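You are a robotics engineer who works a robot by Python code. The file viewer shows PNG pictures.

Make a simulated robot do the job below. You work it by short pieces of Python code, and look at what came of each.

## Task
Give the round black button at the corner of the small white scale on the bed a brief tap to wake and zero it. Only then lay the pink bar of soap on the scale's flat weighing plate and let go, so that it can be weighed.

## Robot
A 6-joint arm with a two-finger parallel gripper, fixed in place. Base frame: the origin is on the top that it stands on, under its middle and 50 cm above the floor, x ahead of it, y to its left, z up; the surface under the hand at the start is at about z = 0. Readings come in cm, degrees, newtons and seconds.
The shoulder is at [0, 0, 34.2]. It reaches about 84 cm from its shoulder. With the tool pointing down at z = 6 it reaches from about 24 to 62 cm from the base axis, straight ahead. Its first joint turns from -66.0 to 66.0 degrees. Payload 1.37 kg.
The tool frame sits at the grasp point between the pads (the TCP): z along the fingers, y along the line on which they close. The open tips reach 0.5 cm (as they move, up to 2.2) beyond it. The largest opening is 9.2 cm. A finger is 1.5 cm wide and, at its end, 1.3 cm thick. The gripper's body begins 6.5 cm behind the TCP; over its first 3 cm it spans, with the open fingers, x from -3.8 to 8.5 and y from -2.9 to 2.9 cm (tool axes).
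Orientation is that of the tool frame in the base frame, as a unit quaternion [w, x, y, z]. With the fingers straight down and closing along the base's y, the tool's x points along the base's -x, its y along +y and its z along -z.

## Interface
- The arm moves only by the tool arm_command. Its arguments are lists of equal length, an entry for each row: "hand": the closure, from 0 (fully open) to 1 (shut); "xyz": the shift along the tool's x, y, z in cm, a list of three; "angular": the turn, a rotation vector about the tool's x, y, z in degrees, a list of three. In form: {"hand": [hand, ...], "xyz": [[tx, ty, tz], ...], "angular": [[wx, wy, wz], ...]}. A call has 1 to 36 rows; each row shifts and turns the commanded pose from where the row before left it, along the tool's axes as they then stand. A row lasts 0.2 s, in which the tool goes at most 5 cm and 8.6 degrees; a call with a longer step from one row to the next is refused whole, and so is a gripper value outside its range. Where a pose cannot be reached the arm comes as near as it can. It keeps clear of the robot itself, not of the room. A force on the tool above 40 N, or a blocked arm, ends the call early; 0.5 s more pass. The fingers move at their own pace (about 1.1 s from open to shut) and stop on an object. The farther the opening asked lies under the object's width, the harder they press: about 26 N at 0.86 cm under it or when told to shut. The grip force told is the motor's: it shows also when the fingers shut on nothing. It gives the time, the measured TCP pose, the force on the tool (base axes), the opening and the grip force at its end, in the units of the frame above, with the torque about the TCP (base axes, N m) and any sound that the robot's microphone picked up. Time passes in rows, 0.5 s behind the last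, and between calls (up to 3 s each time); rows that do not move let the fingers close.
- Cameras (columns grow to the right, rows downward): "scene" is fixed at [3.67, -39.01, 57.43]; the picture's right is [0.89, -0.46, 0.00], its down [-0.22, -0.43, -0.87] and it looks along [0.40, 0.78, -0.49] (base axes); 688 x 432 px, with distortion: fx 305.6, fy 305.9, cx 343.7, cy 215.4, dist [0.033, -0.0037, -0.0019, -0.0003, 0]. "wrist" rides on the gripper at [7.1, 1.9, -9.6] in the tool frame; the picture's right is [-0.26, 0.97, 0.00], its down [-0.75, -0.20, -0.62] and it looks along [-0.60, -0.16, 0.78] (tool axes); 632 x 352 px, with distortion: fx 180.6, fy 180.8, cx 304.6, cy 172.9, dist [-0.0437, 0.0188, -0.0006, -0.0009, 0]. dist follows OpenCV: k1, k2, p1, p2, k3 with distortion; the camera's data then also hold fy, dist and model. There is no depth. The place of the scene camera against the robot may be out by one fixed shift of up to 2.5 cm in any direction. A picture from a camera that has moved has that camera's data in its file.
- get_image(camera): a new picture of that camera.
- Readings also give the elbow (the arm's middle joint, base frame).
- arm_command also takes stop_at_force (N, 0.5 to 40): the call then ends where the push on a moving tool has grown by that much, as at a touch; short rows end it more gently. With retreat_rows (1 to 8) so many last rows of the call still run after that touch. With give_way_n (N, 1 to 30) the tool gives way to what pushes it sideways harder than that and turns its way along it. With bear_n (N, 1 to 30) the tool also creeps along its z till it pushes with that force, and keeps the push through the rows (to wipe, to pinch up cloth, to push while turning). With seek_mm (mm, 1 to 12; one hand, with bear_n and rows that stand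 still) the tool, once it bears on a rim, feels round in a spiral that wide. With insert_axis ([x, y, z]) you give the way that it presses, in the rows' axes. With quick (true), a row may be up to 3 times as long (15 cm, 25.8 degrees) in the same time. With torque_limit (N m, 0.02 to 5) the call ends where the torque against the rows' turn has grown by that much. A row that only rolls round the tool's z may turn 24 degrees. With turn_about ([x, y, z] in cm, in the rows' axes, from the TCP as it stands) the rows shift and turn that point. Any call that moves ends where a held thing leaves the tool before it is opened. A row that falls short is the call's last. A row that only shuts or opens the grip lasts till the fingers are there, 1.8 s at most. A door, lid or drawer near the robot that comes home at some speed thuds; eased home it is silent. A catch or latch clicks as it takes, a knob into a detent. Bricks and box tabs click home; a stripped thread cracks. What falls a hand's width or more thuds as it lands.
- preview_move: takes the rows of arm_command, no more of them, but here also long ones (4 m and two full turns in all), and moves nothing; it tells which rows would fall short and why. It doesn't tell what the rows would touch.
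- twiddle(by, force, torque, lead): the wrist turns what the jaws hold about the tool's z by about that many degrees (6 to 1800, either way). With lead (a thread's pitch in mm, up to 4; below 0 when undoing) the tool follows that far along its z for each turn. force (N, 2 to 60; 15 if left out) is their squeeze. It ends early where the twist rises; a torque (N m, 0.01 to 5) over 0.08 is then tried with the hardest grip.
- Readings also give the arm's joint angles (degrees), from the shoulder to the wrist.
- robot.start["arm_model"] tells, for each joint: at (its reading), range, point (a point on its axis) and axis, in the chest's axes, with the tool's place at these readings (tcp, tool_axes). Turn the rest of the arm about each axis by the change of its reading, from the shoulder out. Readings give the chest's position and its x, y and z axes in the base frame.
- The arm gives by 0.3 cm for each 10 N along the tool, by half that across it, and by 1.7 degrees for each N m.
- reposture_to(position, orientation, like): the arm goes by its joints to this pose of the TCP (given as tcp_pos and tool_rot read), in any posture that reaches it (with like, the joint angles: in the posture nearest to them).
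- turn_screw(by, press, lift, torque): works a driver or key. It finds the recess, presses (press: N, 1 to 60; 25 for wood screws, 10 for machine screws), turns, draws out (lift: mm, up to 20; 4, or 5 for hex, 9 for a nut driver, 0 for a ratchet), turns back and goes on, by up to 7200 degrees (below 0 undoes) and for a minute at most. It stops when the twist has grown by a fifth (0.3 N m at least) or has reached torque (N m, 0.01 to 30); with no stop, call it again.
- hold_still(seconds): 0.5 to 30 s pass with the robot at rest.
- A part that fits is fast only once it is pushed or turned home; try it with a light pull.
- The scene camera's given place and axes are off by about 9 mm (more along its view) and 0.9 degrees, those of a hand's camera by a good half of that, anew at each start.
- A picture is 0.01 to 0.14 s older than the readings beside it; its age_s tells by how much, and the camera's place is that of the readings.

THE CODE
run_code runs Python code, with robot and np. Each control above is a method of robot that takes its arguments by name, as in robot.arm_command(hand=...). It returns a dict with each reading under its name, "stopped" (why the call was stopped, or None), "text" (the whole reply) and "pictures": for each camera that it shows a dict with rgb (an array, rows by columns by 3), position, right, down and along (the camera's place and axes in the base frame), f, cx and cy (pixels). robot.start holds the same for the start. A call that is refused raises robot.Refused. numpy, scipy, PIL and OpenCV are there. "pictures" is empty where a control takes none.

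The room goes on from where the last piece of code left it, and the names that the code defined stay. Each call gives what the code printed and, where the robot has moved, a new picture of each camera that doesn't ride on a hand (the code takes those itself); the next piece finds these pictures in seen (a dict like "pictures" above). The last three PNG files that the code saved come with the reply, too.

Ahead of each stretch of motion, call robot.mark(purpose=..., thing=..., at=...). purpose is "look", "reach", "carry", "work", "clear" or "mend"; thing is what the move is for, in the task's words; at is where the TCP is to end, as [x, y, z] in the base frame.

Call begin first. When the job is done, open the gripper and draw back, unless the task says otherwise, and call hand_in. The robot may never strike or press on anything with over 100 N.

Request:
begin()

```text
The code runs in /workdir/runs/start0.
t: 0.0
tcp_pos: [43.84, 10.12, 23.09]
tool_rot: [-0.001, 0.0, 1.0, 0.0]
wrist_force: [0.6, 0.0, -0.6]
ft_torque: [-0.01, -0.02, 0.04]
finger_gap: 9.21
finger_force: 0.0
joint angles: [-13.1, 36.5, 0.0, 101.2, 0.0, 42.3, 13.1]
elbow: [23.13, 5.58, 61.28]
chest position: [-0.01, -0.08, 34.18]
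chest axes: [[1.0, 0.0, 0.0], [0.0, 1.0, 0.0], [0.0, 0.0, 1.0]]
at 0 s; pictures: scene
```

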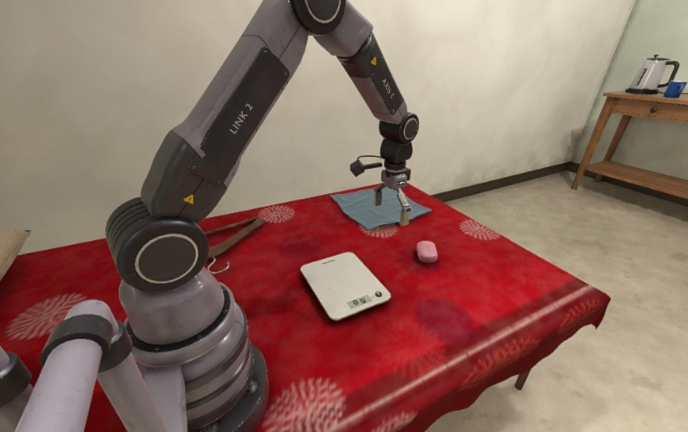

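```python
from PIL import Image
import cv2
print(robot.start.keys())
print(robot.start['arm_model'])
s=robot.get_image(camera='scene'); w=robot.get_image(camera='wrist')
print(w['text'])
S=s['pictures']['scene']; W=w['pictures']['wrist']
for P in (S,W):
    print({k:v for k,v in P.items() if k!='rgb'})
def save(P,name,box=None,sc=2):
    im=Image.fromarray(P['rgb'].astype(np.uint8))
    if box: im=im.crop(box)
    im=im.resize((im.width*sc,im.height*sc),Image.BICUBIC); im.save(name)
save(S,'s.png',(280,220,460,340),6); save(W,'w.png',None,2)
```

```text
dict_keys(['stopped', 'text', 't', 'tcp_pos', 'tool_rot', 'wrist_force', 'ft_torque', 'finger_gap', 'finger_force', 'joint angles', 'elbow', 'chest position', 'chest axes', 'pictures', 'arm_model'])
{'at': [-13.1, 36.46, 0.0, 101.19, 0.0, 42.35, 13.11], 'range': [[-64.0, 64.0], [-84.0, 118.0], [0.0, 0.0], [2.0, 147.0], [-164.0, 164.0], [-115.0, 115.0], [-172.0, 172.0]], 'point': [[0.0, 0.0, -12.2], [0.0, 0.0, 0.0], [6.22, 1.45, 8.65], [23.13, 5.38, 27.02], [31.24, 7.27, 22.41], [43.8, 10.2, 8.26], [43.8, 10.2, 1.46]], 'axis': [[0.0, 0.0, -1.0], [-0.2267, 0.974, 0.0], [0.0, 0.0, 0.0], [-0.2267, 0.974, 0.0], [0.6561, 0.1527, -0.7391], [-0.2267, 0.974, 0.0], [0.0, 0.0, -1.0]], 'slides': [False, False, False, False, False, False, False], 'tcp': [43.8, 10.2, -11.14], 'tool_axes': [[-1.0, 0.0, 0.0], [0.0, 1.0, 0.0], [0.0, 0.0, -1.0]]}
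taken
{'position': array([  3.67, -39.01,  57.43]), 'right': array([ 0.8887, -0.4584,  0.    ]), 'down': array([-0.2242, -0.4346, -0.8723]), 'along': array([ 0.3999,  0.7752, -0.489 ]), 'f': 305.6, 'cx': 343.7, 'cy': 215.4, 'fy': 305.9, 'dist': array([ 0.033 , -0.0037, -0.0019, -0.0003,  0.    ]), 'model': 'radial', 'age_s': 0.022}
{'position': array([36.67, 12.06, 32.62]), 'right': array([ 0.2617,  0.9652, -0.    ]), 'down': array([ 0.7533, -0.2042,  0.6251]), 'along': array([ 0.6033, -0.1636, -0.7805]), 'f': 180.6, 'cx': 304.6, 'cy': 172.9, 'fy': 180.8, 'dist': array([-0.0437,  0.0188, -0.0006, -0.0009,  0.    ]), 'model': 'radial', 'age_s': 0.038}
at 0 s; pictures: s.png, w.png
```

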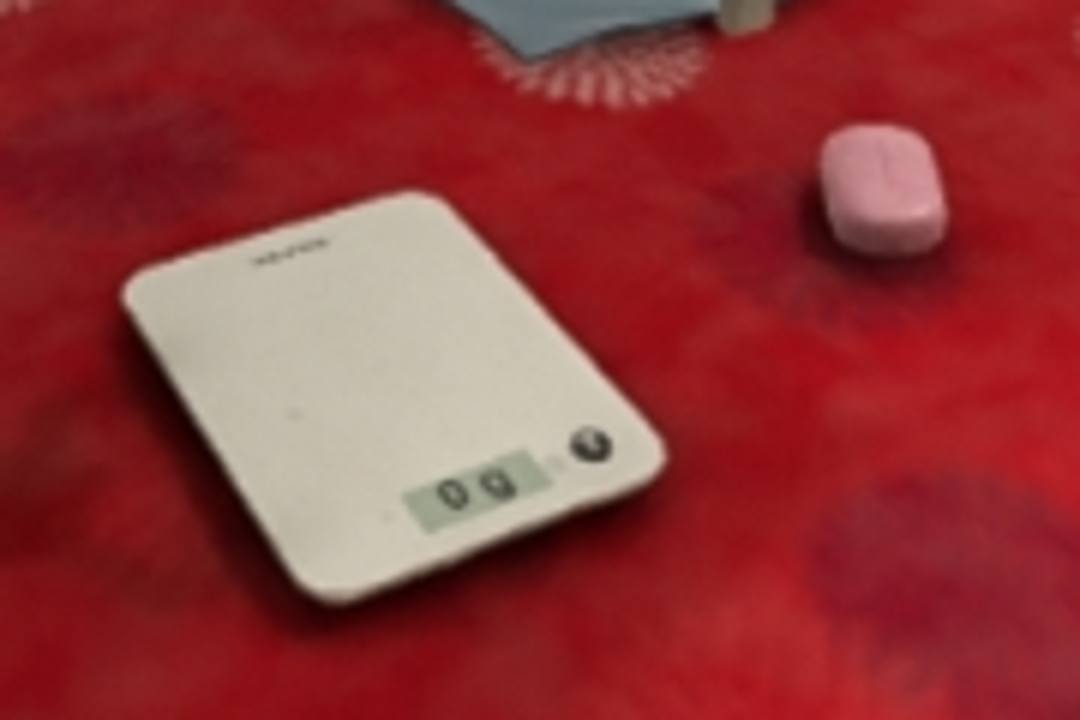

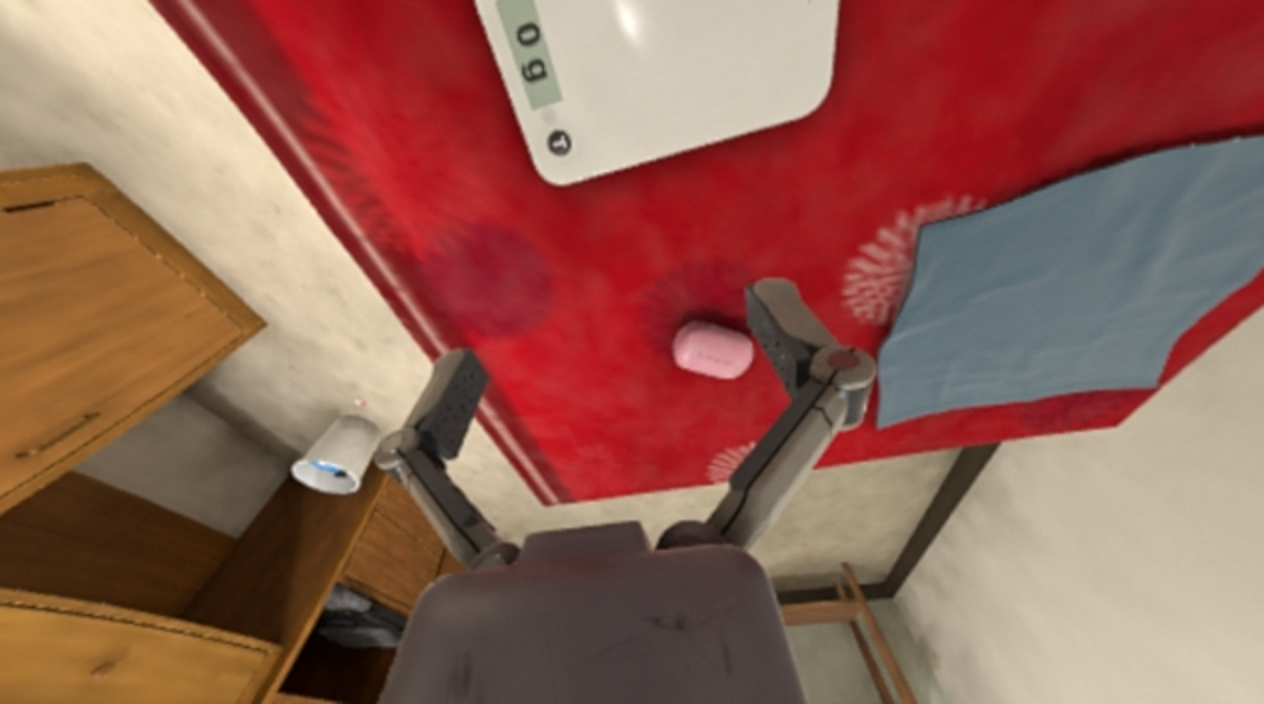

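```python
def ray(P,u,v):
    K=np.array([[P['f'],0,P['cx']],[0,P['fy'],P['cy']],[0,0,1]])
    p=cv2.undistortPoints(np.array([[[u,v]]],float),K,np.array(P['dist']))[0,0]
    d=p[0]*P['right']+p[1]*P['down']+P['along']; return np.array(P['position']),d/np.linalg.norm(d)
def onz(P,u,v,z):
    o,d=ray(P,u,v); return o+d*(z-o[2])/d[2]
def tri(*rs):
    A=np.zeros((3,3));b=np.zeros(3)
    for o,d in rs:
        M=np.eye(3)-np.outer(d,d);A+=M;b+=M@o
    p=np.linalg.solve(A,b)
    return p,[round(float(np.linalg.norm(np.cross(p-o,d))),2) for o,d in rs]
def proj(P,X):
    X=np.array(X,float)-P['position']
    c=np.array([X@P['right'],X@P['down'],X@P['along']])
    K=np.array([[P['f'],0,P['cx']],[0,P['fy'],P['cy']],[0,0,1]])
    return cv2.projectPoints(c.reshape(1,1,3),np.zeros(3),np.zeros(3),K,np.array(P['dist']))[0].ravel()
np.set_printoptions(precision=2,suppress=True)
sp=lambda x,y:(280+x/6-.5,220+y/6-.5)
wp=lambda x,y:(x/2-.5,y/2-.5)
print('button',tri(ray(S,*sp(591,445)),ray(W,*wp(559,143))))
print('soap',tri(ray(S,*sp(882,175)),ray(W,*wp(714,352))))
print('corner1',tri(ray(S,*sp(664,460)),ray(W,*wp(551,183))))
print('corner2',tri(ray(S,*sp(425,193)),ray(W,*wp(822,106))))
print('cloth',tri(ray(S,*sp(530,60)),ray(W,*wp(920,227))))
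for z in (0,1,2,3):
    print(z,'btn',onz(S,*sp(591,445),z),onz(W,*wp(559,143),z),'soap',onz(S,*sp(882,175),z),onz(W,*wp(714,352),z))
for c in [(120,290),(425,185),(672,460),(325,610)]: print(onz(S,*sp(*c),2))
save(W,'w1.png',(220,0,440,120),5);save(W,'w2.png',(310,130,410,210),10)
```

```text
button (array([39.05,  7.79,  2.61]), [1.34, 1.34])
soap (array([60.67, 16.17,  4.53]), [0.84, 0.84])
corner1 (array([41.58,  6.11,  2.25]), [1.33, 1.33])
corner2 (array([41.73, 27.08,  1.82]), [1.5, 1.5])
cloth (array([52.82, 35.36,  2.52]), [1.38, 1.38])
0 btn [39.34 10.41  0.  ] [40.58  6.74  0.  ] soap [64.25 20.41 -0.  ] [65.84 16.8   0.  ]
1 btn [38.72  9.55  1.  ] [40.46  6.91  1.  ] soap [63.2  19.38  1.  ] [64.94 16.65  1.  ]
2 btn [38.1   8.69  2.  ] [40.34  7.07  2.  ] soap [62.14 18.34  2.  ] [64.05 16.51  2.  ]
3 btn [37.48  7.83  3.  ] [40.22  7.23  3.  ] soap [61.09 17.31  3.  ] [63.15 16.36  3.  ]
[23.91 27.58  2.  ]
[40.73 28.38  2.  ]
[40.64  6.4   2.  ]
[24.26  5.91  2.  ]
at 0 s; pictures: w1.png, w2.png
```

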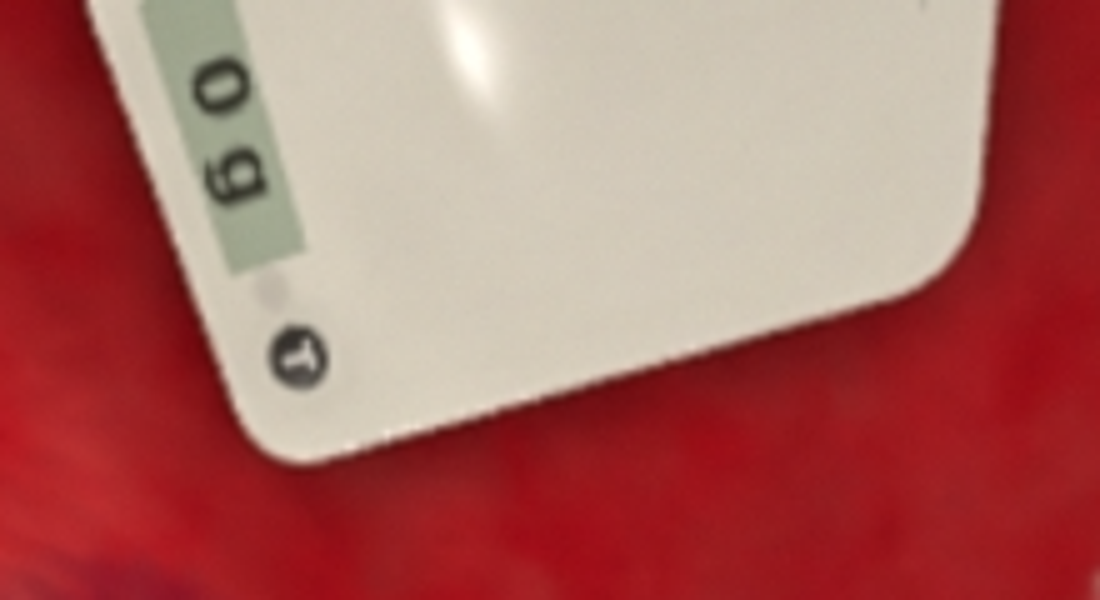

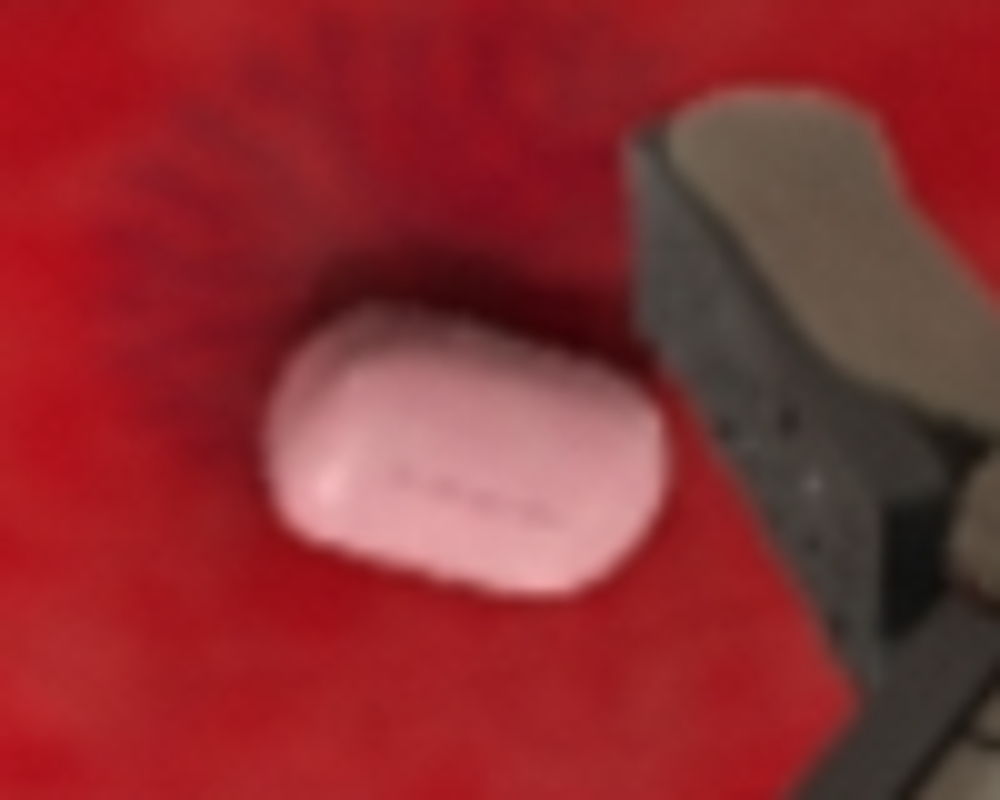

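```python
from PIL import ImageDraw
def savem(P,name,box,sc,pts):
    im=Image.fromarray(P['rgb'].astype(np.uint8)).crop(box); im=im.resize((im.width*sc,im.height*sc),Image.BICUBIC)
    d=ImageDraw.Draw(im)
    for X in pts:
        u,v=proj(P,X); x=(u+.5-box[0])*sc;y=(v+.5-box[1])*sc
        d.line([x-6,y,x+6,y],fill=(0,255,0));d.line([x,y-6,x,y+6],fill=(0,255,0))
    im.save(name)
t=np.array(robot.start['tcp_pos'])
pts=[t+[dx,dy,-.5] for dx in(-.75,.75) for dy in (-4.6,4.6)]
savem(S,'s.png',(340,140,440,240),9,pts); savem(W,'w.png',(180,120,450,290),4,pts)
w2=lambda x,y:(310+x/10-.5,130+y/10-.5)
a=onz(W,*w2(390,472),3);b=onz(W,*w2(555,517),3);print(a,b,np.degrees(np.arctan2(*(b-a)[[1,0]])))
a=onz(W,*w2(310,542),2.7);b=onz(W,*w2(500,592),2.7);print(a,b,np.degrees(np.arctan2(*(b-a)[[1,0]])))
a=onz(W,*w2(420,305),.5);b=onz(W,*w2(600,360),.5);print(a,b,np.degrees(np.arctan2(*(b-a)[[1,0]])))
a=onz(S,*sp(890,190),3);b=onz(S,*sp(877,145),3);print(a,b,np.degrees(np.arctan2(*(b-a)[[1,0]])))
```

```text
[63.04 14.66  3.  ] [65.29 18.04  3.  ] 56.27748772316448
[64.88 12.72  2.7 ] [67.58 16.74  2.7 ] 56.08999616700988
[60.71 16.05  0.5 ] [63.24 19.78  0.5 ] 55.80583457500262
[60.58 16.12  3.  ] [62.64 19.51  3.  ] 58.71309100753061
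at 0 s; pictures: s.png, w.png
```

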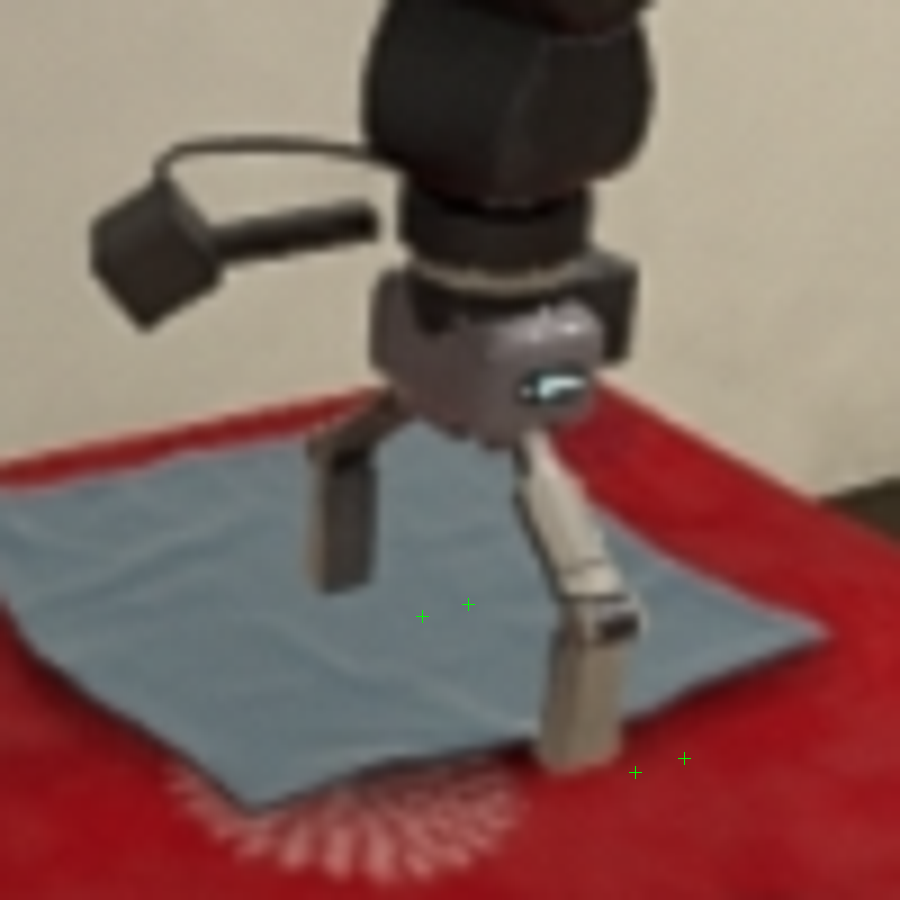

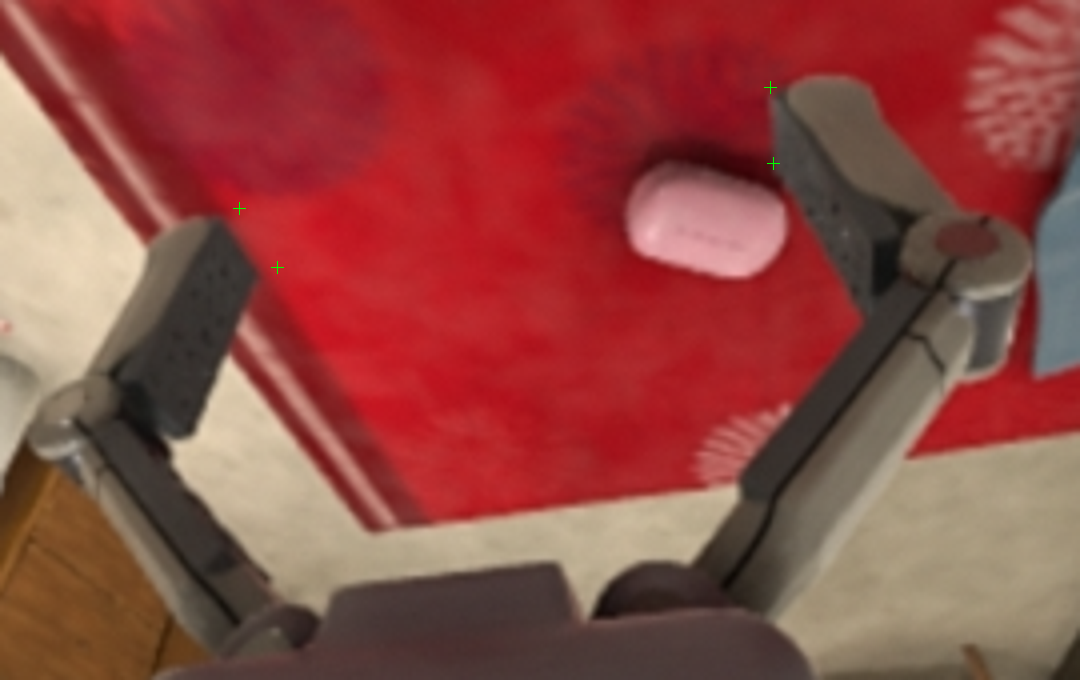

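```python
from scipy.spatial.transform import Rotation as Rot, Slerp
def R_of(r):
    q=r['tool_rot']; return Rot.from_quat([q[1],q[2],q[3],q[0]])
Rdown=Rot.from_quat([0,1,0,0])
def rows_from(p0,R0,ps,Rs,hs):
    xyz=[];ang=[];p=np.array(p0,float);R=R0
    for q,Q in zip(ps,Rs):
        xyz.append([float(v) for v in R.inv().apply(np.array(q)-p)])
        ang.append([float(v) for v in (R.inv()*Q).as_rotvec(degrees=True)])
        p=np.array(q,float);R=Q
    return dict(hand=[float(h) for h in hs],xyz=xyz,angular=ang)
def ease(n):
    t=np.arange(1,n+1)/n; return .5-.5*np.cos(np.pi*t)
def line(r,p1,R1,n,h):
    p0=np.array(r['tcp_pos']);R0=R_of(r);s=ease(n)
    sl=Slerp([0,1],Rot.concatenate([R0,R1]))
    hs=[h]*n if np.isscalar(h) else h
    return rows_from(p0,R0,[p0+(np.array(p1)-p0)*k for k in s],[sl(min(k,1)) for k in s],hs)
last=robot.start
robot.mark(purpose='reach',thing='round black button of the scale',at=[40.3,7.2,8.0])
last=robot.arm_command(**line(last,[40.3,7.2,8.0],Rdown,8,1.0))
print(last['text'])
W1=robot.get_image(camera='wrist')['pictures']['wrist']; S1=robot.get_image(camera='scene')['pictures']['scene']
save(W1,'w.png',None,2); save(S1,'s.png',(320,230,440,330),8)
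```

```text
t: 2.1
tcp_pos: [40.31, 7.43, 7.91]
tool_rot: [-0.001, -0.001, 1.0, 0.0]
wrist_force: [0.7, -0.6, -0.6]
ft_torque: [-0.04, 0.01, 0.03]
finger_gap: 0.0
finger_force: 21.3
joint angles: [-10.3, 52.5, 0.0, 111.5, 0.0, 15.9, 10.3]
elbow: [29.83, 5.36, 53.53]
joints allow a turn about the tool's z of: [160.0, -180.0]
chest position: [-0.01, -0.08, 34.18]
chest axes: [[1.0, 0.0, 0.0], [0.0, 1.0, 0.0], [0.0, 0.0, 1.0]]
at 2 s; pictures: scene, w.png, s.png
```

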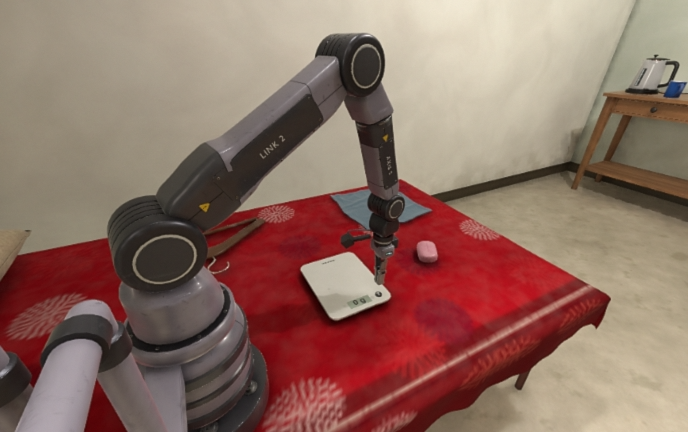

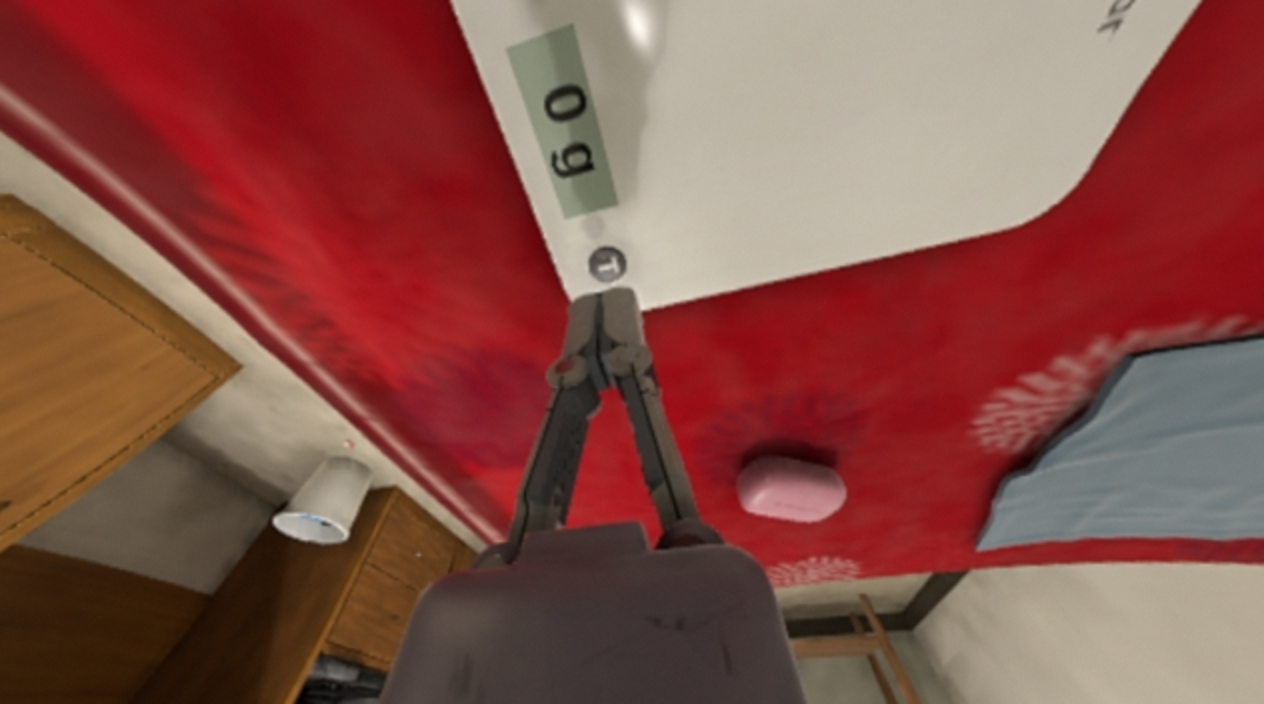

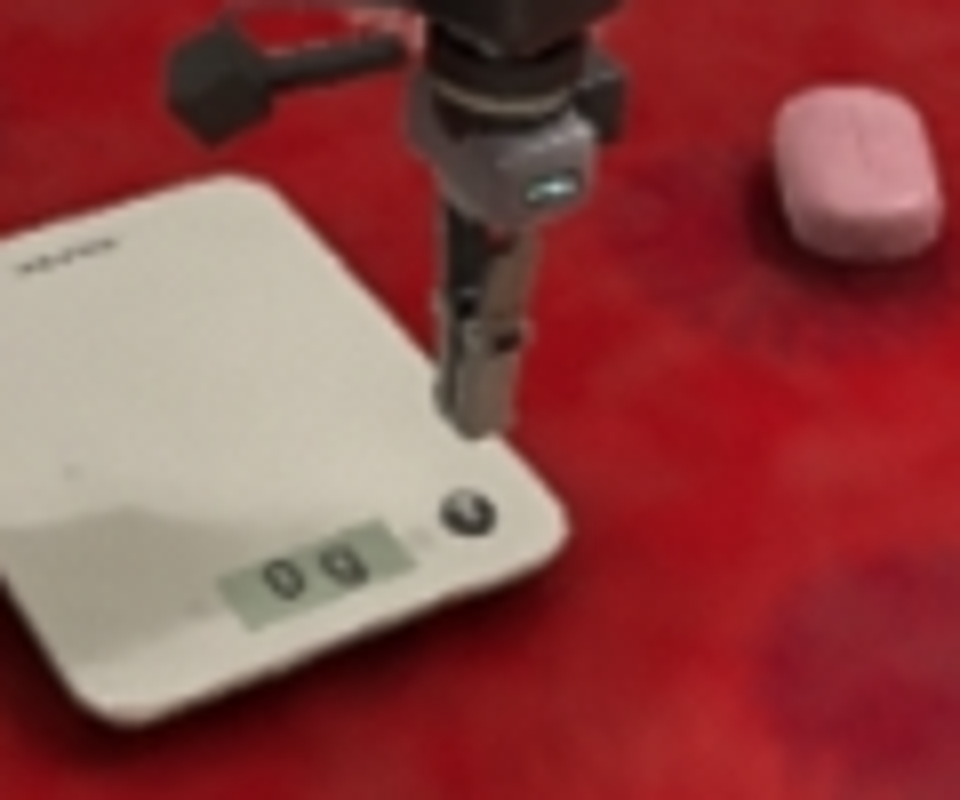

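```python
print(W1['position'],W1['age_s'])
b,e=tri(ray(W,*wp(559.5,143)),ray(W1,*wp(607.5,264)));print('btn',b,e)
w1=lambda x,y:(220+x/5-.5,y/5-.5)
print('disp',tri(ray(W,*w1(233,276)),ray(W1,*wp(565,219))),tri(ray(W,*w1(307,250)),ray(W1,*wp(619,206))))
print('soap',tri(ray(W,*w2(470,450)),ray(W1,*wp(791,489))))
print('cloth',tri(ray(W,*wp(920,227)),ray(W1,*wp(1130,355))))
t=np.array(last['tcp_pos'])
pts=[t+[dx,dy,-2.2] for dx in(-.75,.75) for dy in (-1.3,0,1.3)]+[[t[0],t[1],z] for z in (1.5,2,2.5,3)]
savem(W1,'w.png',(265,100,345,200),10,pts)
S1c=dict(S1);S1c['position']=S1['position']+2.45*S1['right']+.3*S1['down']
savem(S1c,'s.png',(355,260,405,310),16,pts)
save(W1,'w2.png',(350,210,440,280),10)
```

```text
[33.1   9.3  17.47] 0.03
btn [40.36  7.15  1.92] [0.06, 0.06]
disp (array([37.87,  5.96,  1.77]), [0.01, 0.01]) (array([37.81,  8.36,  2.25]), [0.06, 0.06])
soap (array([63.95, 16.6 ,  1.76]), [0.04, 0.04])
cloth (array([55.22, 36.46,  0.65]), [0.1, 0.1])
at 2 s; pictures: w.png, s.png, w2.png
```

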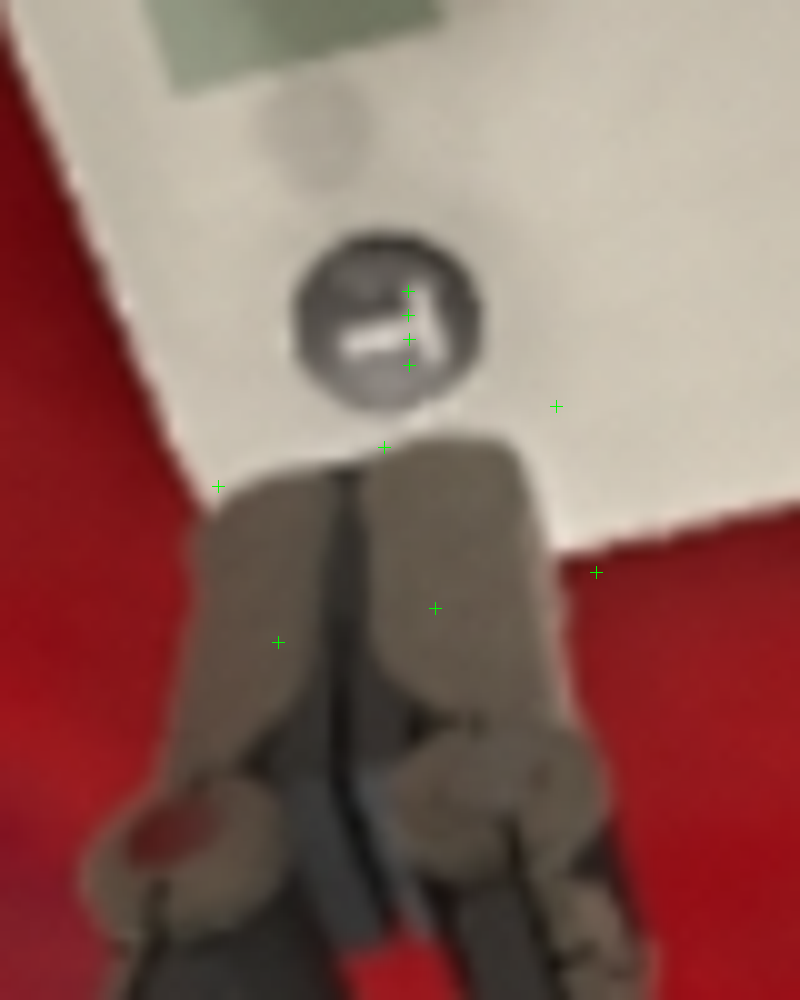

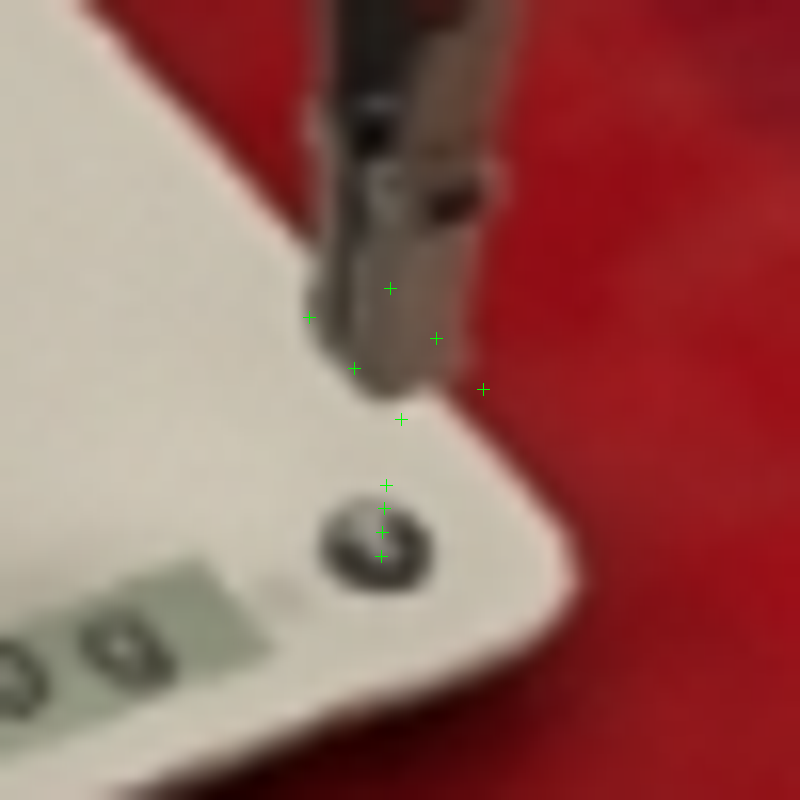

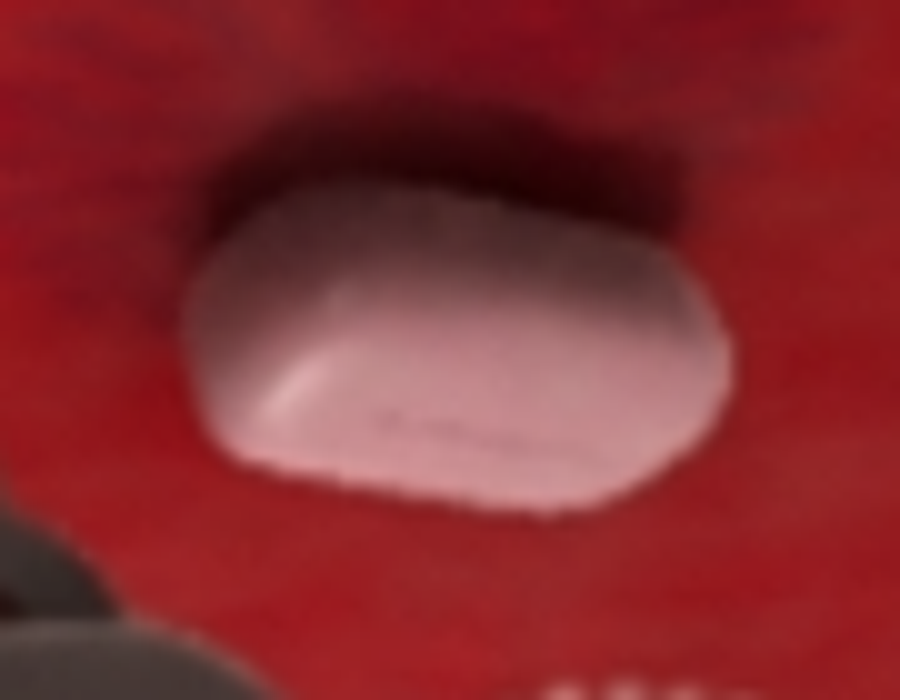

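```python
robot.mark(purpose='work',thing='round black button of the scale',at=[40.33,7.43,4.0])
dz=[.5]*6+[.17]*10+[-1.2,-1.8,-1.0]
last=robot.arm_command(hand=[1.0]*len(dz),xyz=[[0,0,d] for d in dz],angular=[[0,0,0]]*len(dz),stop_at_force=4.0,retreat_rows=3)
print(last['text'])
W2=robot.get_image(camera='wrist')['pictures']['wrist']; S2=robot.get_image(camera='scene')['pictures']['scene']
save(W2,'w.png',None,2); save(S2,'s.png',(280,220,460,340),6)
```

```text
t: 6.4
tcp_pos: [40.34, 7.39, 7.82]
tool_rot: [-0.001, 0.0, 1.0, 0.0]
wrist_force: [0.3, 0.5, 0.5]
ft_torque: [0.0, -0.01, -0.03]
finger_gap: 0.0
finger_force: 20.8
joint angles: [-10.3, 52.7, 0.0, 111.4, 0.0, 15.9, 10.3]
elbow: [29.74, 5.37, 53.44]
joints allow a turn about the tool's z of: [160.0, -180.0]
a touch in row 14; it went on from row 17
chest position: [-0.01, -0.08, 34.18]
chest axes: [[1.0, 0.0, 0.0], [0.0, 1.0, 0.0], [0.0, 0.0, 1.0]]
heard: click
at 6 s; pictures: scene, w.png, s.png
```

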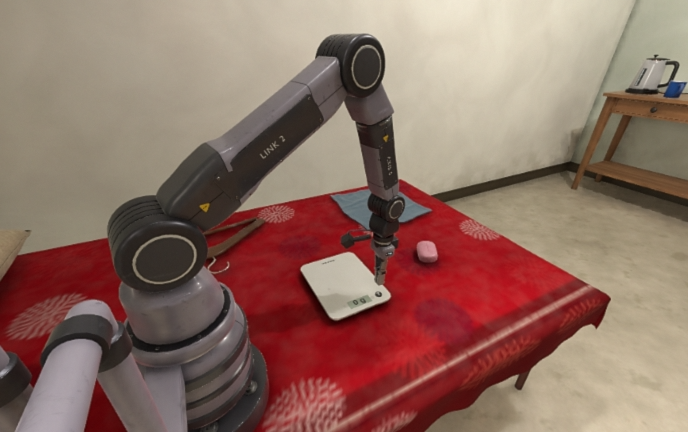

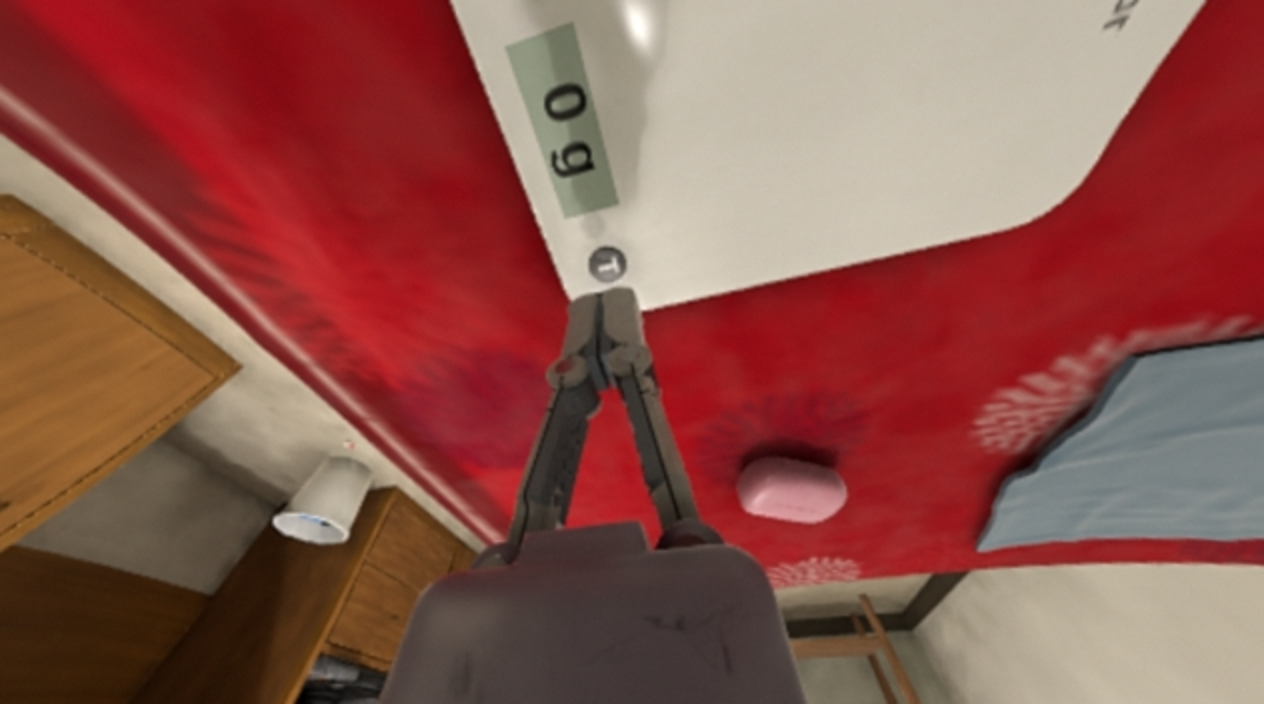

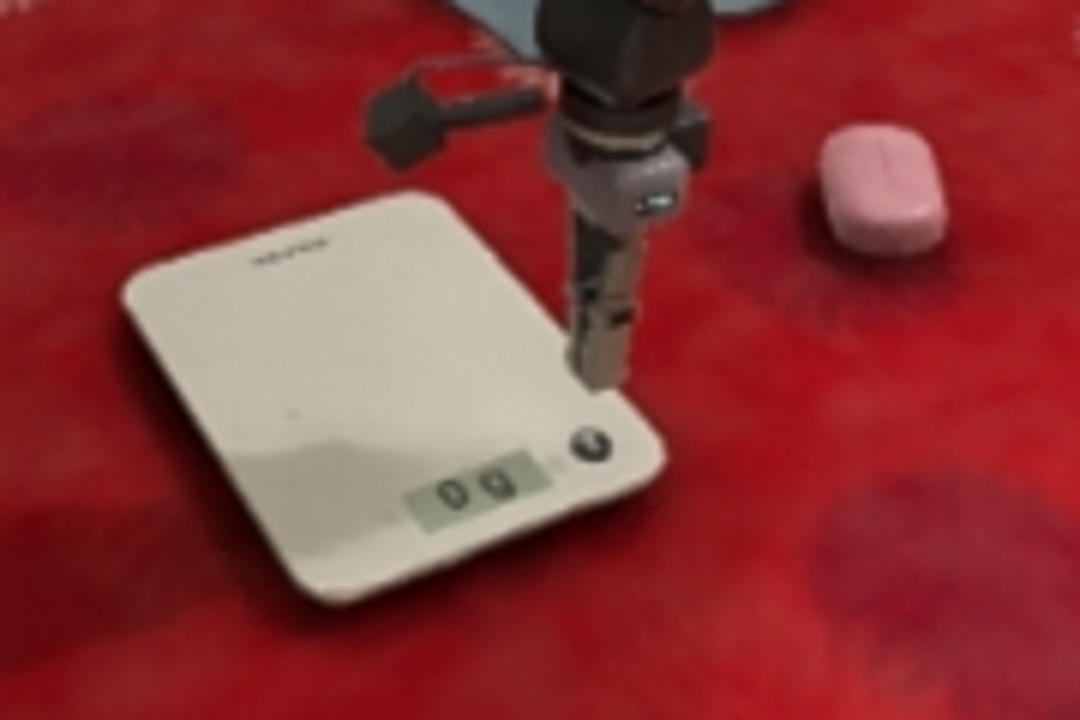

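```python
from scipy.optimize import least_squares
def mask(P,box):
    a=P['rgb'].astype(float); m=(a[...,1]/(a[...,0]+1)>.42)&(a[...,1]/(a[...,0]+1)<.83)&(a[...,2]>=a[...,1]-4)&(a[...,0]>55)
    M=np.zeros(m.shape,np.uint8);M[box[1]:box[3],box[0]:box[2]]=m[box[1]:box[3],box[0]:box[2]]
    M=cv2.morphologyEx(M,cv2.MORPH_OPEN,cv2.getStructuringElement(cv2.MORPH_ELLIPSE,(7,7)))
    n,l,st,_=cv2.connectedComponentsWithStats(M);k=1+np.argmax(st[1:,4]);v,u=np.nonzero(l==k);return np.c_[u,v]
def projN(P,X):
    X=X-P['position'];c=np.c_[X@P['right'],X@P['down'],X@P['along']]
    K=np.array([[P['f'],0,P['cx']],[0,P['fy'],P['cy']],[0,0,1]])
    return cv2.projectPoints(c.reshape(-1,1,3),np.zeros(3),np.zeros(3),K,np.array(P['dist']))[0].reshape(-1,2)
th=np.linspace(0,2*np.pi,24,endpoint=False);D=np.c_[np.cos(th),np.sin(th)]
A,B=np.meshgrid(np.linspace(0,2*np.pi,80),np.linspace(-np.pi/2,np.pi/2,31))
sg=lambda x,e:np.sign(x)*abs(x)**e
def shape(p):
    x,y,yaw,L,Wd,H=p[:6]
    X=np.c_[(L/2*sg(np.cos(B),.45)*sg(np.cos(A),.5)).ravel(),(Wd/2*sg(np.cos(B),.45)*sg(np.sin(A),.5)).ravel(),(H/2*sg(np.sin(B),.45)+H/2).ravel()]
    return Rot.from_euler('z',yaw,degrees=True).apply(X)+[x,y,0]
def corr(P,R):
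    Q=dict(P);Q['position']=P['position']+R.apply([0.03,.28,0]);return Q
views=[(corr(W,Rdown),(330,150,378,195)),(corr(W2,Rdown),(360,220,430,266)),(S1c,(410,235,445,270))]
sup=[(mask(P,b)@D.T).max(0)+.3 for P,b in views]
f=least_squares(lambda p:np.concatenate([((projN(P,shape(p))@D.T).max(0)-s) for (P,b),s in zip(views,sup)]),[64,16.8,56,8,5,3])
print(f.x,np.abs(f.fun).reshape(3,-1).mean(1))
soap=f.x
def Rg(yaw,tilt,dirn):
    a=np.radians(dirn); ax=np.array([np.sin(a),-np.cos(a),0])
    return Rot.from_rotvec(ax*np.radians(tilt))*Rot.from_euler('z',yaw,degrees=True)*Rdown
for tilt,dirn in((0,56),(10,56),(15,56),(20,56),(25,56)):
    R=Rg(56,tilt,dirn)
    r=robot.preview_move(**rows_from(last['tcp_pos'],R_of(last),[np.array([soap[0],soap[1],2.5])-R.apply([0,0,7]),[soap[0],soap[1],2.5]],[R,R],[0,0]))
    print(tilt,R.apply([0,0,1]),r['text'])
```

```text
[64.1  16.81 58.88  8.16  5.35  3.56] [0.46 0.77 1.12]
0 [ 0.  0. -1.] would fall short: row 1, 2 (row 1: the arm is stretched; short by 2.2 cm and 5.0 degrees; no clear posture reaches the last pose from here; it does with the tool turned by [6.0, -29.0, 0.0] degrees about the base axes)
10 [ 0.1   0.14 -0.98] would fall short: row 2 (row 2: the arm is stretched; short by 1.2 cm and 0.0 degrees; no clear posture reaches the last pose from here; it does with the tool turned by [-17.0, -24.0, -5.0] degrees about the base axes)
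15 [ 0.14  0.21 -0.97] every row is in reach
20 [ 0.19  0.28 -0.94] every row is in reach
25 [ 0.24  0.35 -0.91] every row is in reach
at 6 s; pictures: scene
```

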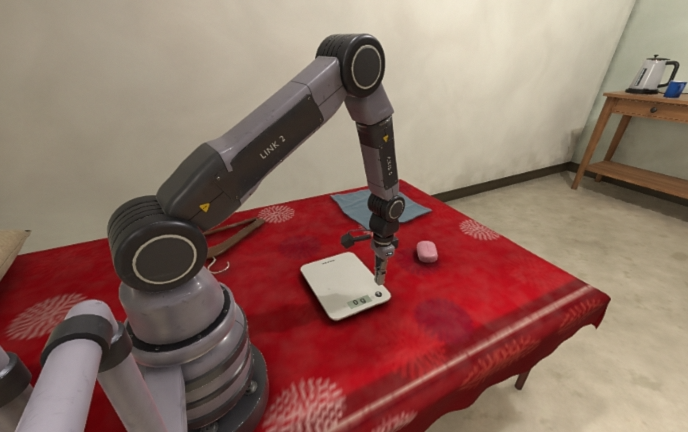

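```python
am=robot.start['arm_model'];ch=np.array(robot.start['chest position'])
def fk(q):
    R=Rot.identity();t=np.zeros(3)
    for i in range(7):
        if i==2: continue
        Ri=Rot.from_rotvec(np.array(am['axis'][i])*np.radians(q[i]-am['at'][i]));p=np.array(am['point'][i])
        t=t+R.apply(p-Ri.apply(p));R=R*Ri
    return R.apply(am['tcp'])+t+ch,R*Rdown
idx=[0,1,3,4,5,6]
def ik(p,R,q0):
    def F(x):
        q=np.zeros(7);q[idx]=x;a,b=fk(q);return np.r_[a-p,(b*R.inv()).as_rotvec()*20]
    f=least_squares(F,np.array(q0)[idx]);q=np.zeros(7);q[idx]=f.x;return q,np.abs(f.fun).max()
def bez(P,s):
    P=[np.array(p,float) for p in P]
    while len(P)>1:P=[a*(1-s)+b*s for a,b in zip(P,P[1:])]
    return P[0]
def curve(P,R0,R1,n,rs=None):
    s=ease(n);sl=Slerp([0,1],Rot.concatenate([R0,R1]))
    return [bez(P,k) for k in s],[sl(float(np.clip(k if rs is None else rs(k),0,1))) for k in s]
def sim(ps,Rs,q,every=2):
    for i,(p,R) in enumerate(zip(ps,Rs)):
        q,e=ik(p,R,q)
        if i%every==every-1:print('  ',p,q[idx],round(e,2))
    return q
for tilt in (20,24):
    R=Rg(57,tilt,57);g=np.array([64.1,16.8,2.6]);pre=g-R.apply([0,0,7])
    print(tilt)
    ps,Rs=curve([last['tcp_pos'],[44,8,13],pre-R.apply([0,0,5]),pre],R_of(last),R,14)
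    q=sim(ps,Rs,last['joint angles']);q=sim([g],[R],q,1)
    for yaw in (57,90):
        print(' yaw',yaw)
        ps,Rs=curve([g,g+[-2,-1,10],[35,17,15],[35,17,5]],R,Rg(yaw,tilt,yaw),14);sim(ps,Rs,q)
for c in [(120,290),(425,185),(672,460),(325,610)]: print(onz(S1c,*sp(*c),1.8))
```

```text
20
   [40.98  7.51  8.56] [-10.32  51.87 110.74   1.28  16.53   6.31] 0.0
   [43.71  8.18 10.28] [-10.    50.79 106.67   4.86  19.11  -5.16] 0.0
   [49.22  9.74 11.84] [ -9.74  52.89  95.33   9.41  25.15 -20.5 ] 0.0
   [55.86 11.85 12.2 ] [ -9.55  59.38  78.05  13.57  33.19 -35.82] 0.0
   [60.68 13.62 11.25] [ -9.31  67.29  61.73  17.25  39.96 -48.99] 0.0
   [62.54 14.55  9.83] [ -9.05  72.33  53.46  20.48  42.69 -58.8 ] 0.0
   [62.8  14.79  9.18] [ -8.93  73.67  51.96  21.98  42.84 -62.77] 0.0
   [64.1 16.8  2.6] [-10.59  87.07  34.49  20.09  46.15 -58.84] 0.0
 yaw 57
   [63.62 16.67  4.03] [-10.55  83.22  40.57  20.88  44.07 -59.99] 0.0
   [60.65 16.45  7.41] [-10.87  72.34  59.52  24.47  36.53 -64.43] 0.0
   [53.45 16.43 10.53] [-12.38  59.04  85.74  35.    24.76 -75.28] 0.0
   [44.22 16.66 11.32] [ -15.38   50.03  109.52   68.68   14.12 -107.93] 0.0
   [37.53 16.9   9.36] [ -18.59   49.5   123.29  124.84   15.01 -162.45] 0.0
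   [35.19 16.99  6.39] [ -20.02   53.96  126.46  143.7    20.34 -180.72] 0.0
   [35. 17.  5.] [ -20.15   56.38  125.94  146.64   21.9  -183.72] 0.0
 yaw 90
   [63.62 16.67  4.03] [-10.43  83.63  39.58  21.09  45.14 -61.64] 0.0
   [60.65 16.45  7.41] [-10.41  73.31  57.07  25.09  39.97 -70.8 ] 0.0
   [53.45 16.43 10.53] [-11.35  60.35  82.21  34.18  31.26 -86.99] 0.0
   [44.22 16.66 11.32] [ -13.5    51.43  105.02   52.37   22.78 -112.32] 0.0
   [37.53 16.9   9.36] [ -15.74   50.61  117.85   78.82   18.87 -144.98] 0.0
   [35.19 16.99  6.39] [ -16.6    54.7   120.24   94.19   19.01 -165.11] 0.0
   [35. 17.  5.] [ -16.61   57.01  119.4    96.74   19.27 -169.51] 0.0
24
   [40.98  7.51  8.56] [-10.28  51.83 110.9    1.55  16.22   6.03] 0.0
   [43.67  8.12 10.25] [ -9.79  50.64 107.36   6.25  17.9   -6.66] 0.0
   [49.09  9.54 11.74] [ -9.2   52.51  96.99  12.64  22.71 -24.  ] 0.0
   [55.62 11.48 12.03] [ -8.67  58.6   81.06  18.5   29.56 -41.12] 0.0
   [60.39 13.18 11.03] [ -8.2   66.05  66.15  23.54  35.49 -55.62] 0.0
   [62.27 14.14  9.64] [ -7.84  70.9   58.53  27.83  38.07 -66.48] 0.0
   [62.55 14.41  8.99] [ -7.69  72.27  57.04  29.78  38.38 -70.89] 0.0
   [64.1 16.8  2.6] [ -9.73  85.17  40.27  27.08  41.01 -65.77] 0.0
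 yaw 57
   [63.62 16.67  4.03] [ -9.68  81.72  45.44  28.04  39.51 -67.06] 0.0
   [60.65 16.45  7.41] [ -9.96  71.54  62.84  32.96  33.17 -72.92] 0.0
   [53.45 16.43 10.53] [-11.37  58.73  88.17  48.14  22.98 -88.8 ] 0.0
   [44.22 16.66 11.32] [ -14.22   50.12  111.59   89.35   16.04 -129.52] 0.0
   [37.53 16.9   9.36] [ -17.31   50.    125.18  132.15   20.51 -171.18] 0.0
   [35.19 16.99  6.39] [ -18.7    54.72  128.21  145.4    26.36 -184.08] 0.0
   [35. 17.  5.] [ -18.82   57.19  127.63  147.56   27.95 -186.37] 0.0
 yaw 90
   [63.62 16.67  4.03] [ -9.54  82.13  44.42  28.12  40.71 -68.56] 0.0
   [60.65 16.45  7.41] [ -9.42  72.62  60.07  32.83  37.25 -78.47] 0.0
   [53.45 16.43 10.53] [-10.17  60.24  84.02  43.74  30.52 -96.85] 0.0
   [44.22 16.66 11.32] [ -12.01   51.72  106.22   63.41   24.38 -124.33] 0.0
   [37.53 16.9   9.36] [ -13.97   51.2   118.65   86.6    22.49 -154.39] 0.0
   [35.19 16.99  6.39] [ -14.71   55.43  120.75   97.79   23.2  -170.66] 0.0
   [35. 17.  5.] [ -14.71   57.76  119.79   99.26   23.5  -174.04] 0.0
[26.   26.25  1.8 ]
[42.8  27.05  1.8 ]
[42.71  5.1   1.8 ]
[26.35  4.61  1.8 ]
at 6 s; pictures: none, as the robot has not moved
```

```python
R=Rg(57,20,57);c=np.array([64.1,16.8,1.7]);g=c-R.apply([0,0,.9]);pre=g-R.apply([0,0,5.5])
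ps,Rs=curve([last['tcp_pos'],[45,8,12],pre-R.apply([0,0,5]),pre],R_of(last),R,14)
rows=rows_from(last['tcp_pos'],R_of(last),ps,Rs,np.clip(1-np.arange(1,15)/8,0,1))
print(robot.preview_move(**rows)['text'])
robot.mark(purpose='reach',thing='pink bar of soap',at=[float(v) for v in g])
last=robot.arm_command(**rows);print(last['text'],pre)
W3=robot.get_image(camera='wrist')['pictures']['wrist']; S3=robot.get_image(camera='scene')['pictures']['scene']
save(W3,'w.png',None,2); save(S3,'s.png',(370,190,480,290),8)
```

```text
every row is in reach
t: 9.7
tcp_pos: [62.85, 14.86, 7.9]
tool_rot: [0.156, -0.469, 0.865, 0.082]
wrist_force: [-0.6, -0.1, -0.4]
ft_torque: [0.03, 0.01, -0.02]
finger_gap: 9.21
finger_force: 0.0
joint angles: [-8.9, 75.2, 0.0, 51.4, 22.7, 41.7, -63.5]
elbow: [34.82, 5.16, 40.35]
joints allow a turn about the tool's z of: [230.0, -110.0]
chest position: [-0.01, -0.08, 34.18]
chest axes: [[1.0, 0.0, 0.0], [0.0, 1.0, 0.0], [0.0, 0.0, 1.0]] [62.91 14.96  7.71]
at 10 s; pictures: scene, w.png, s.png
```

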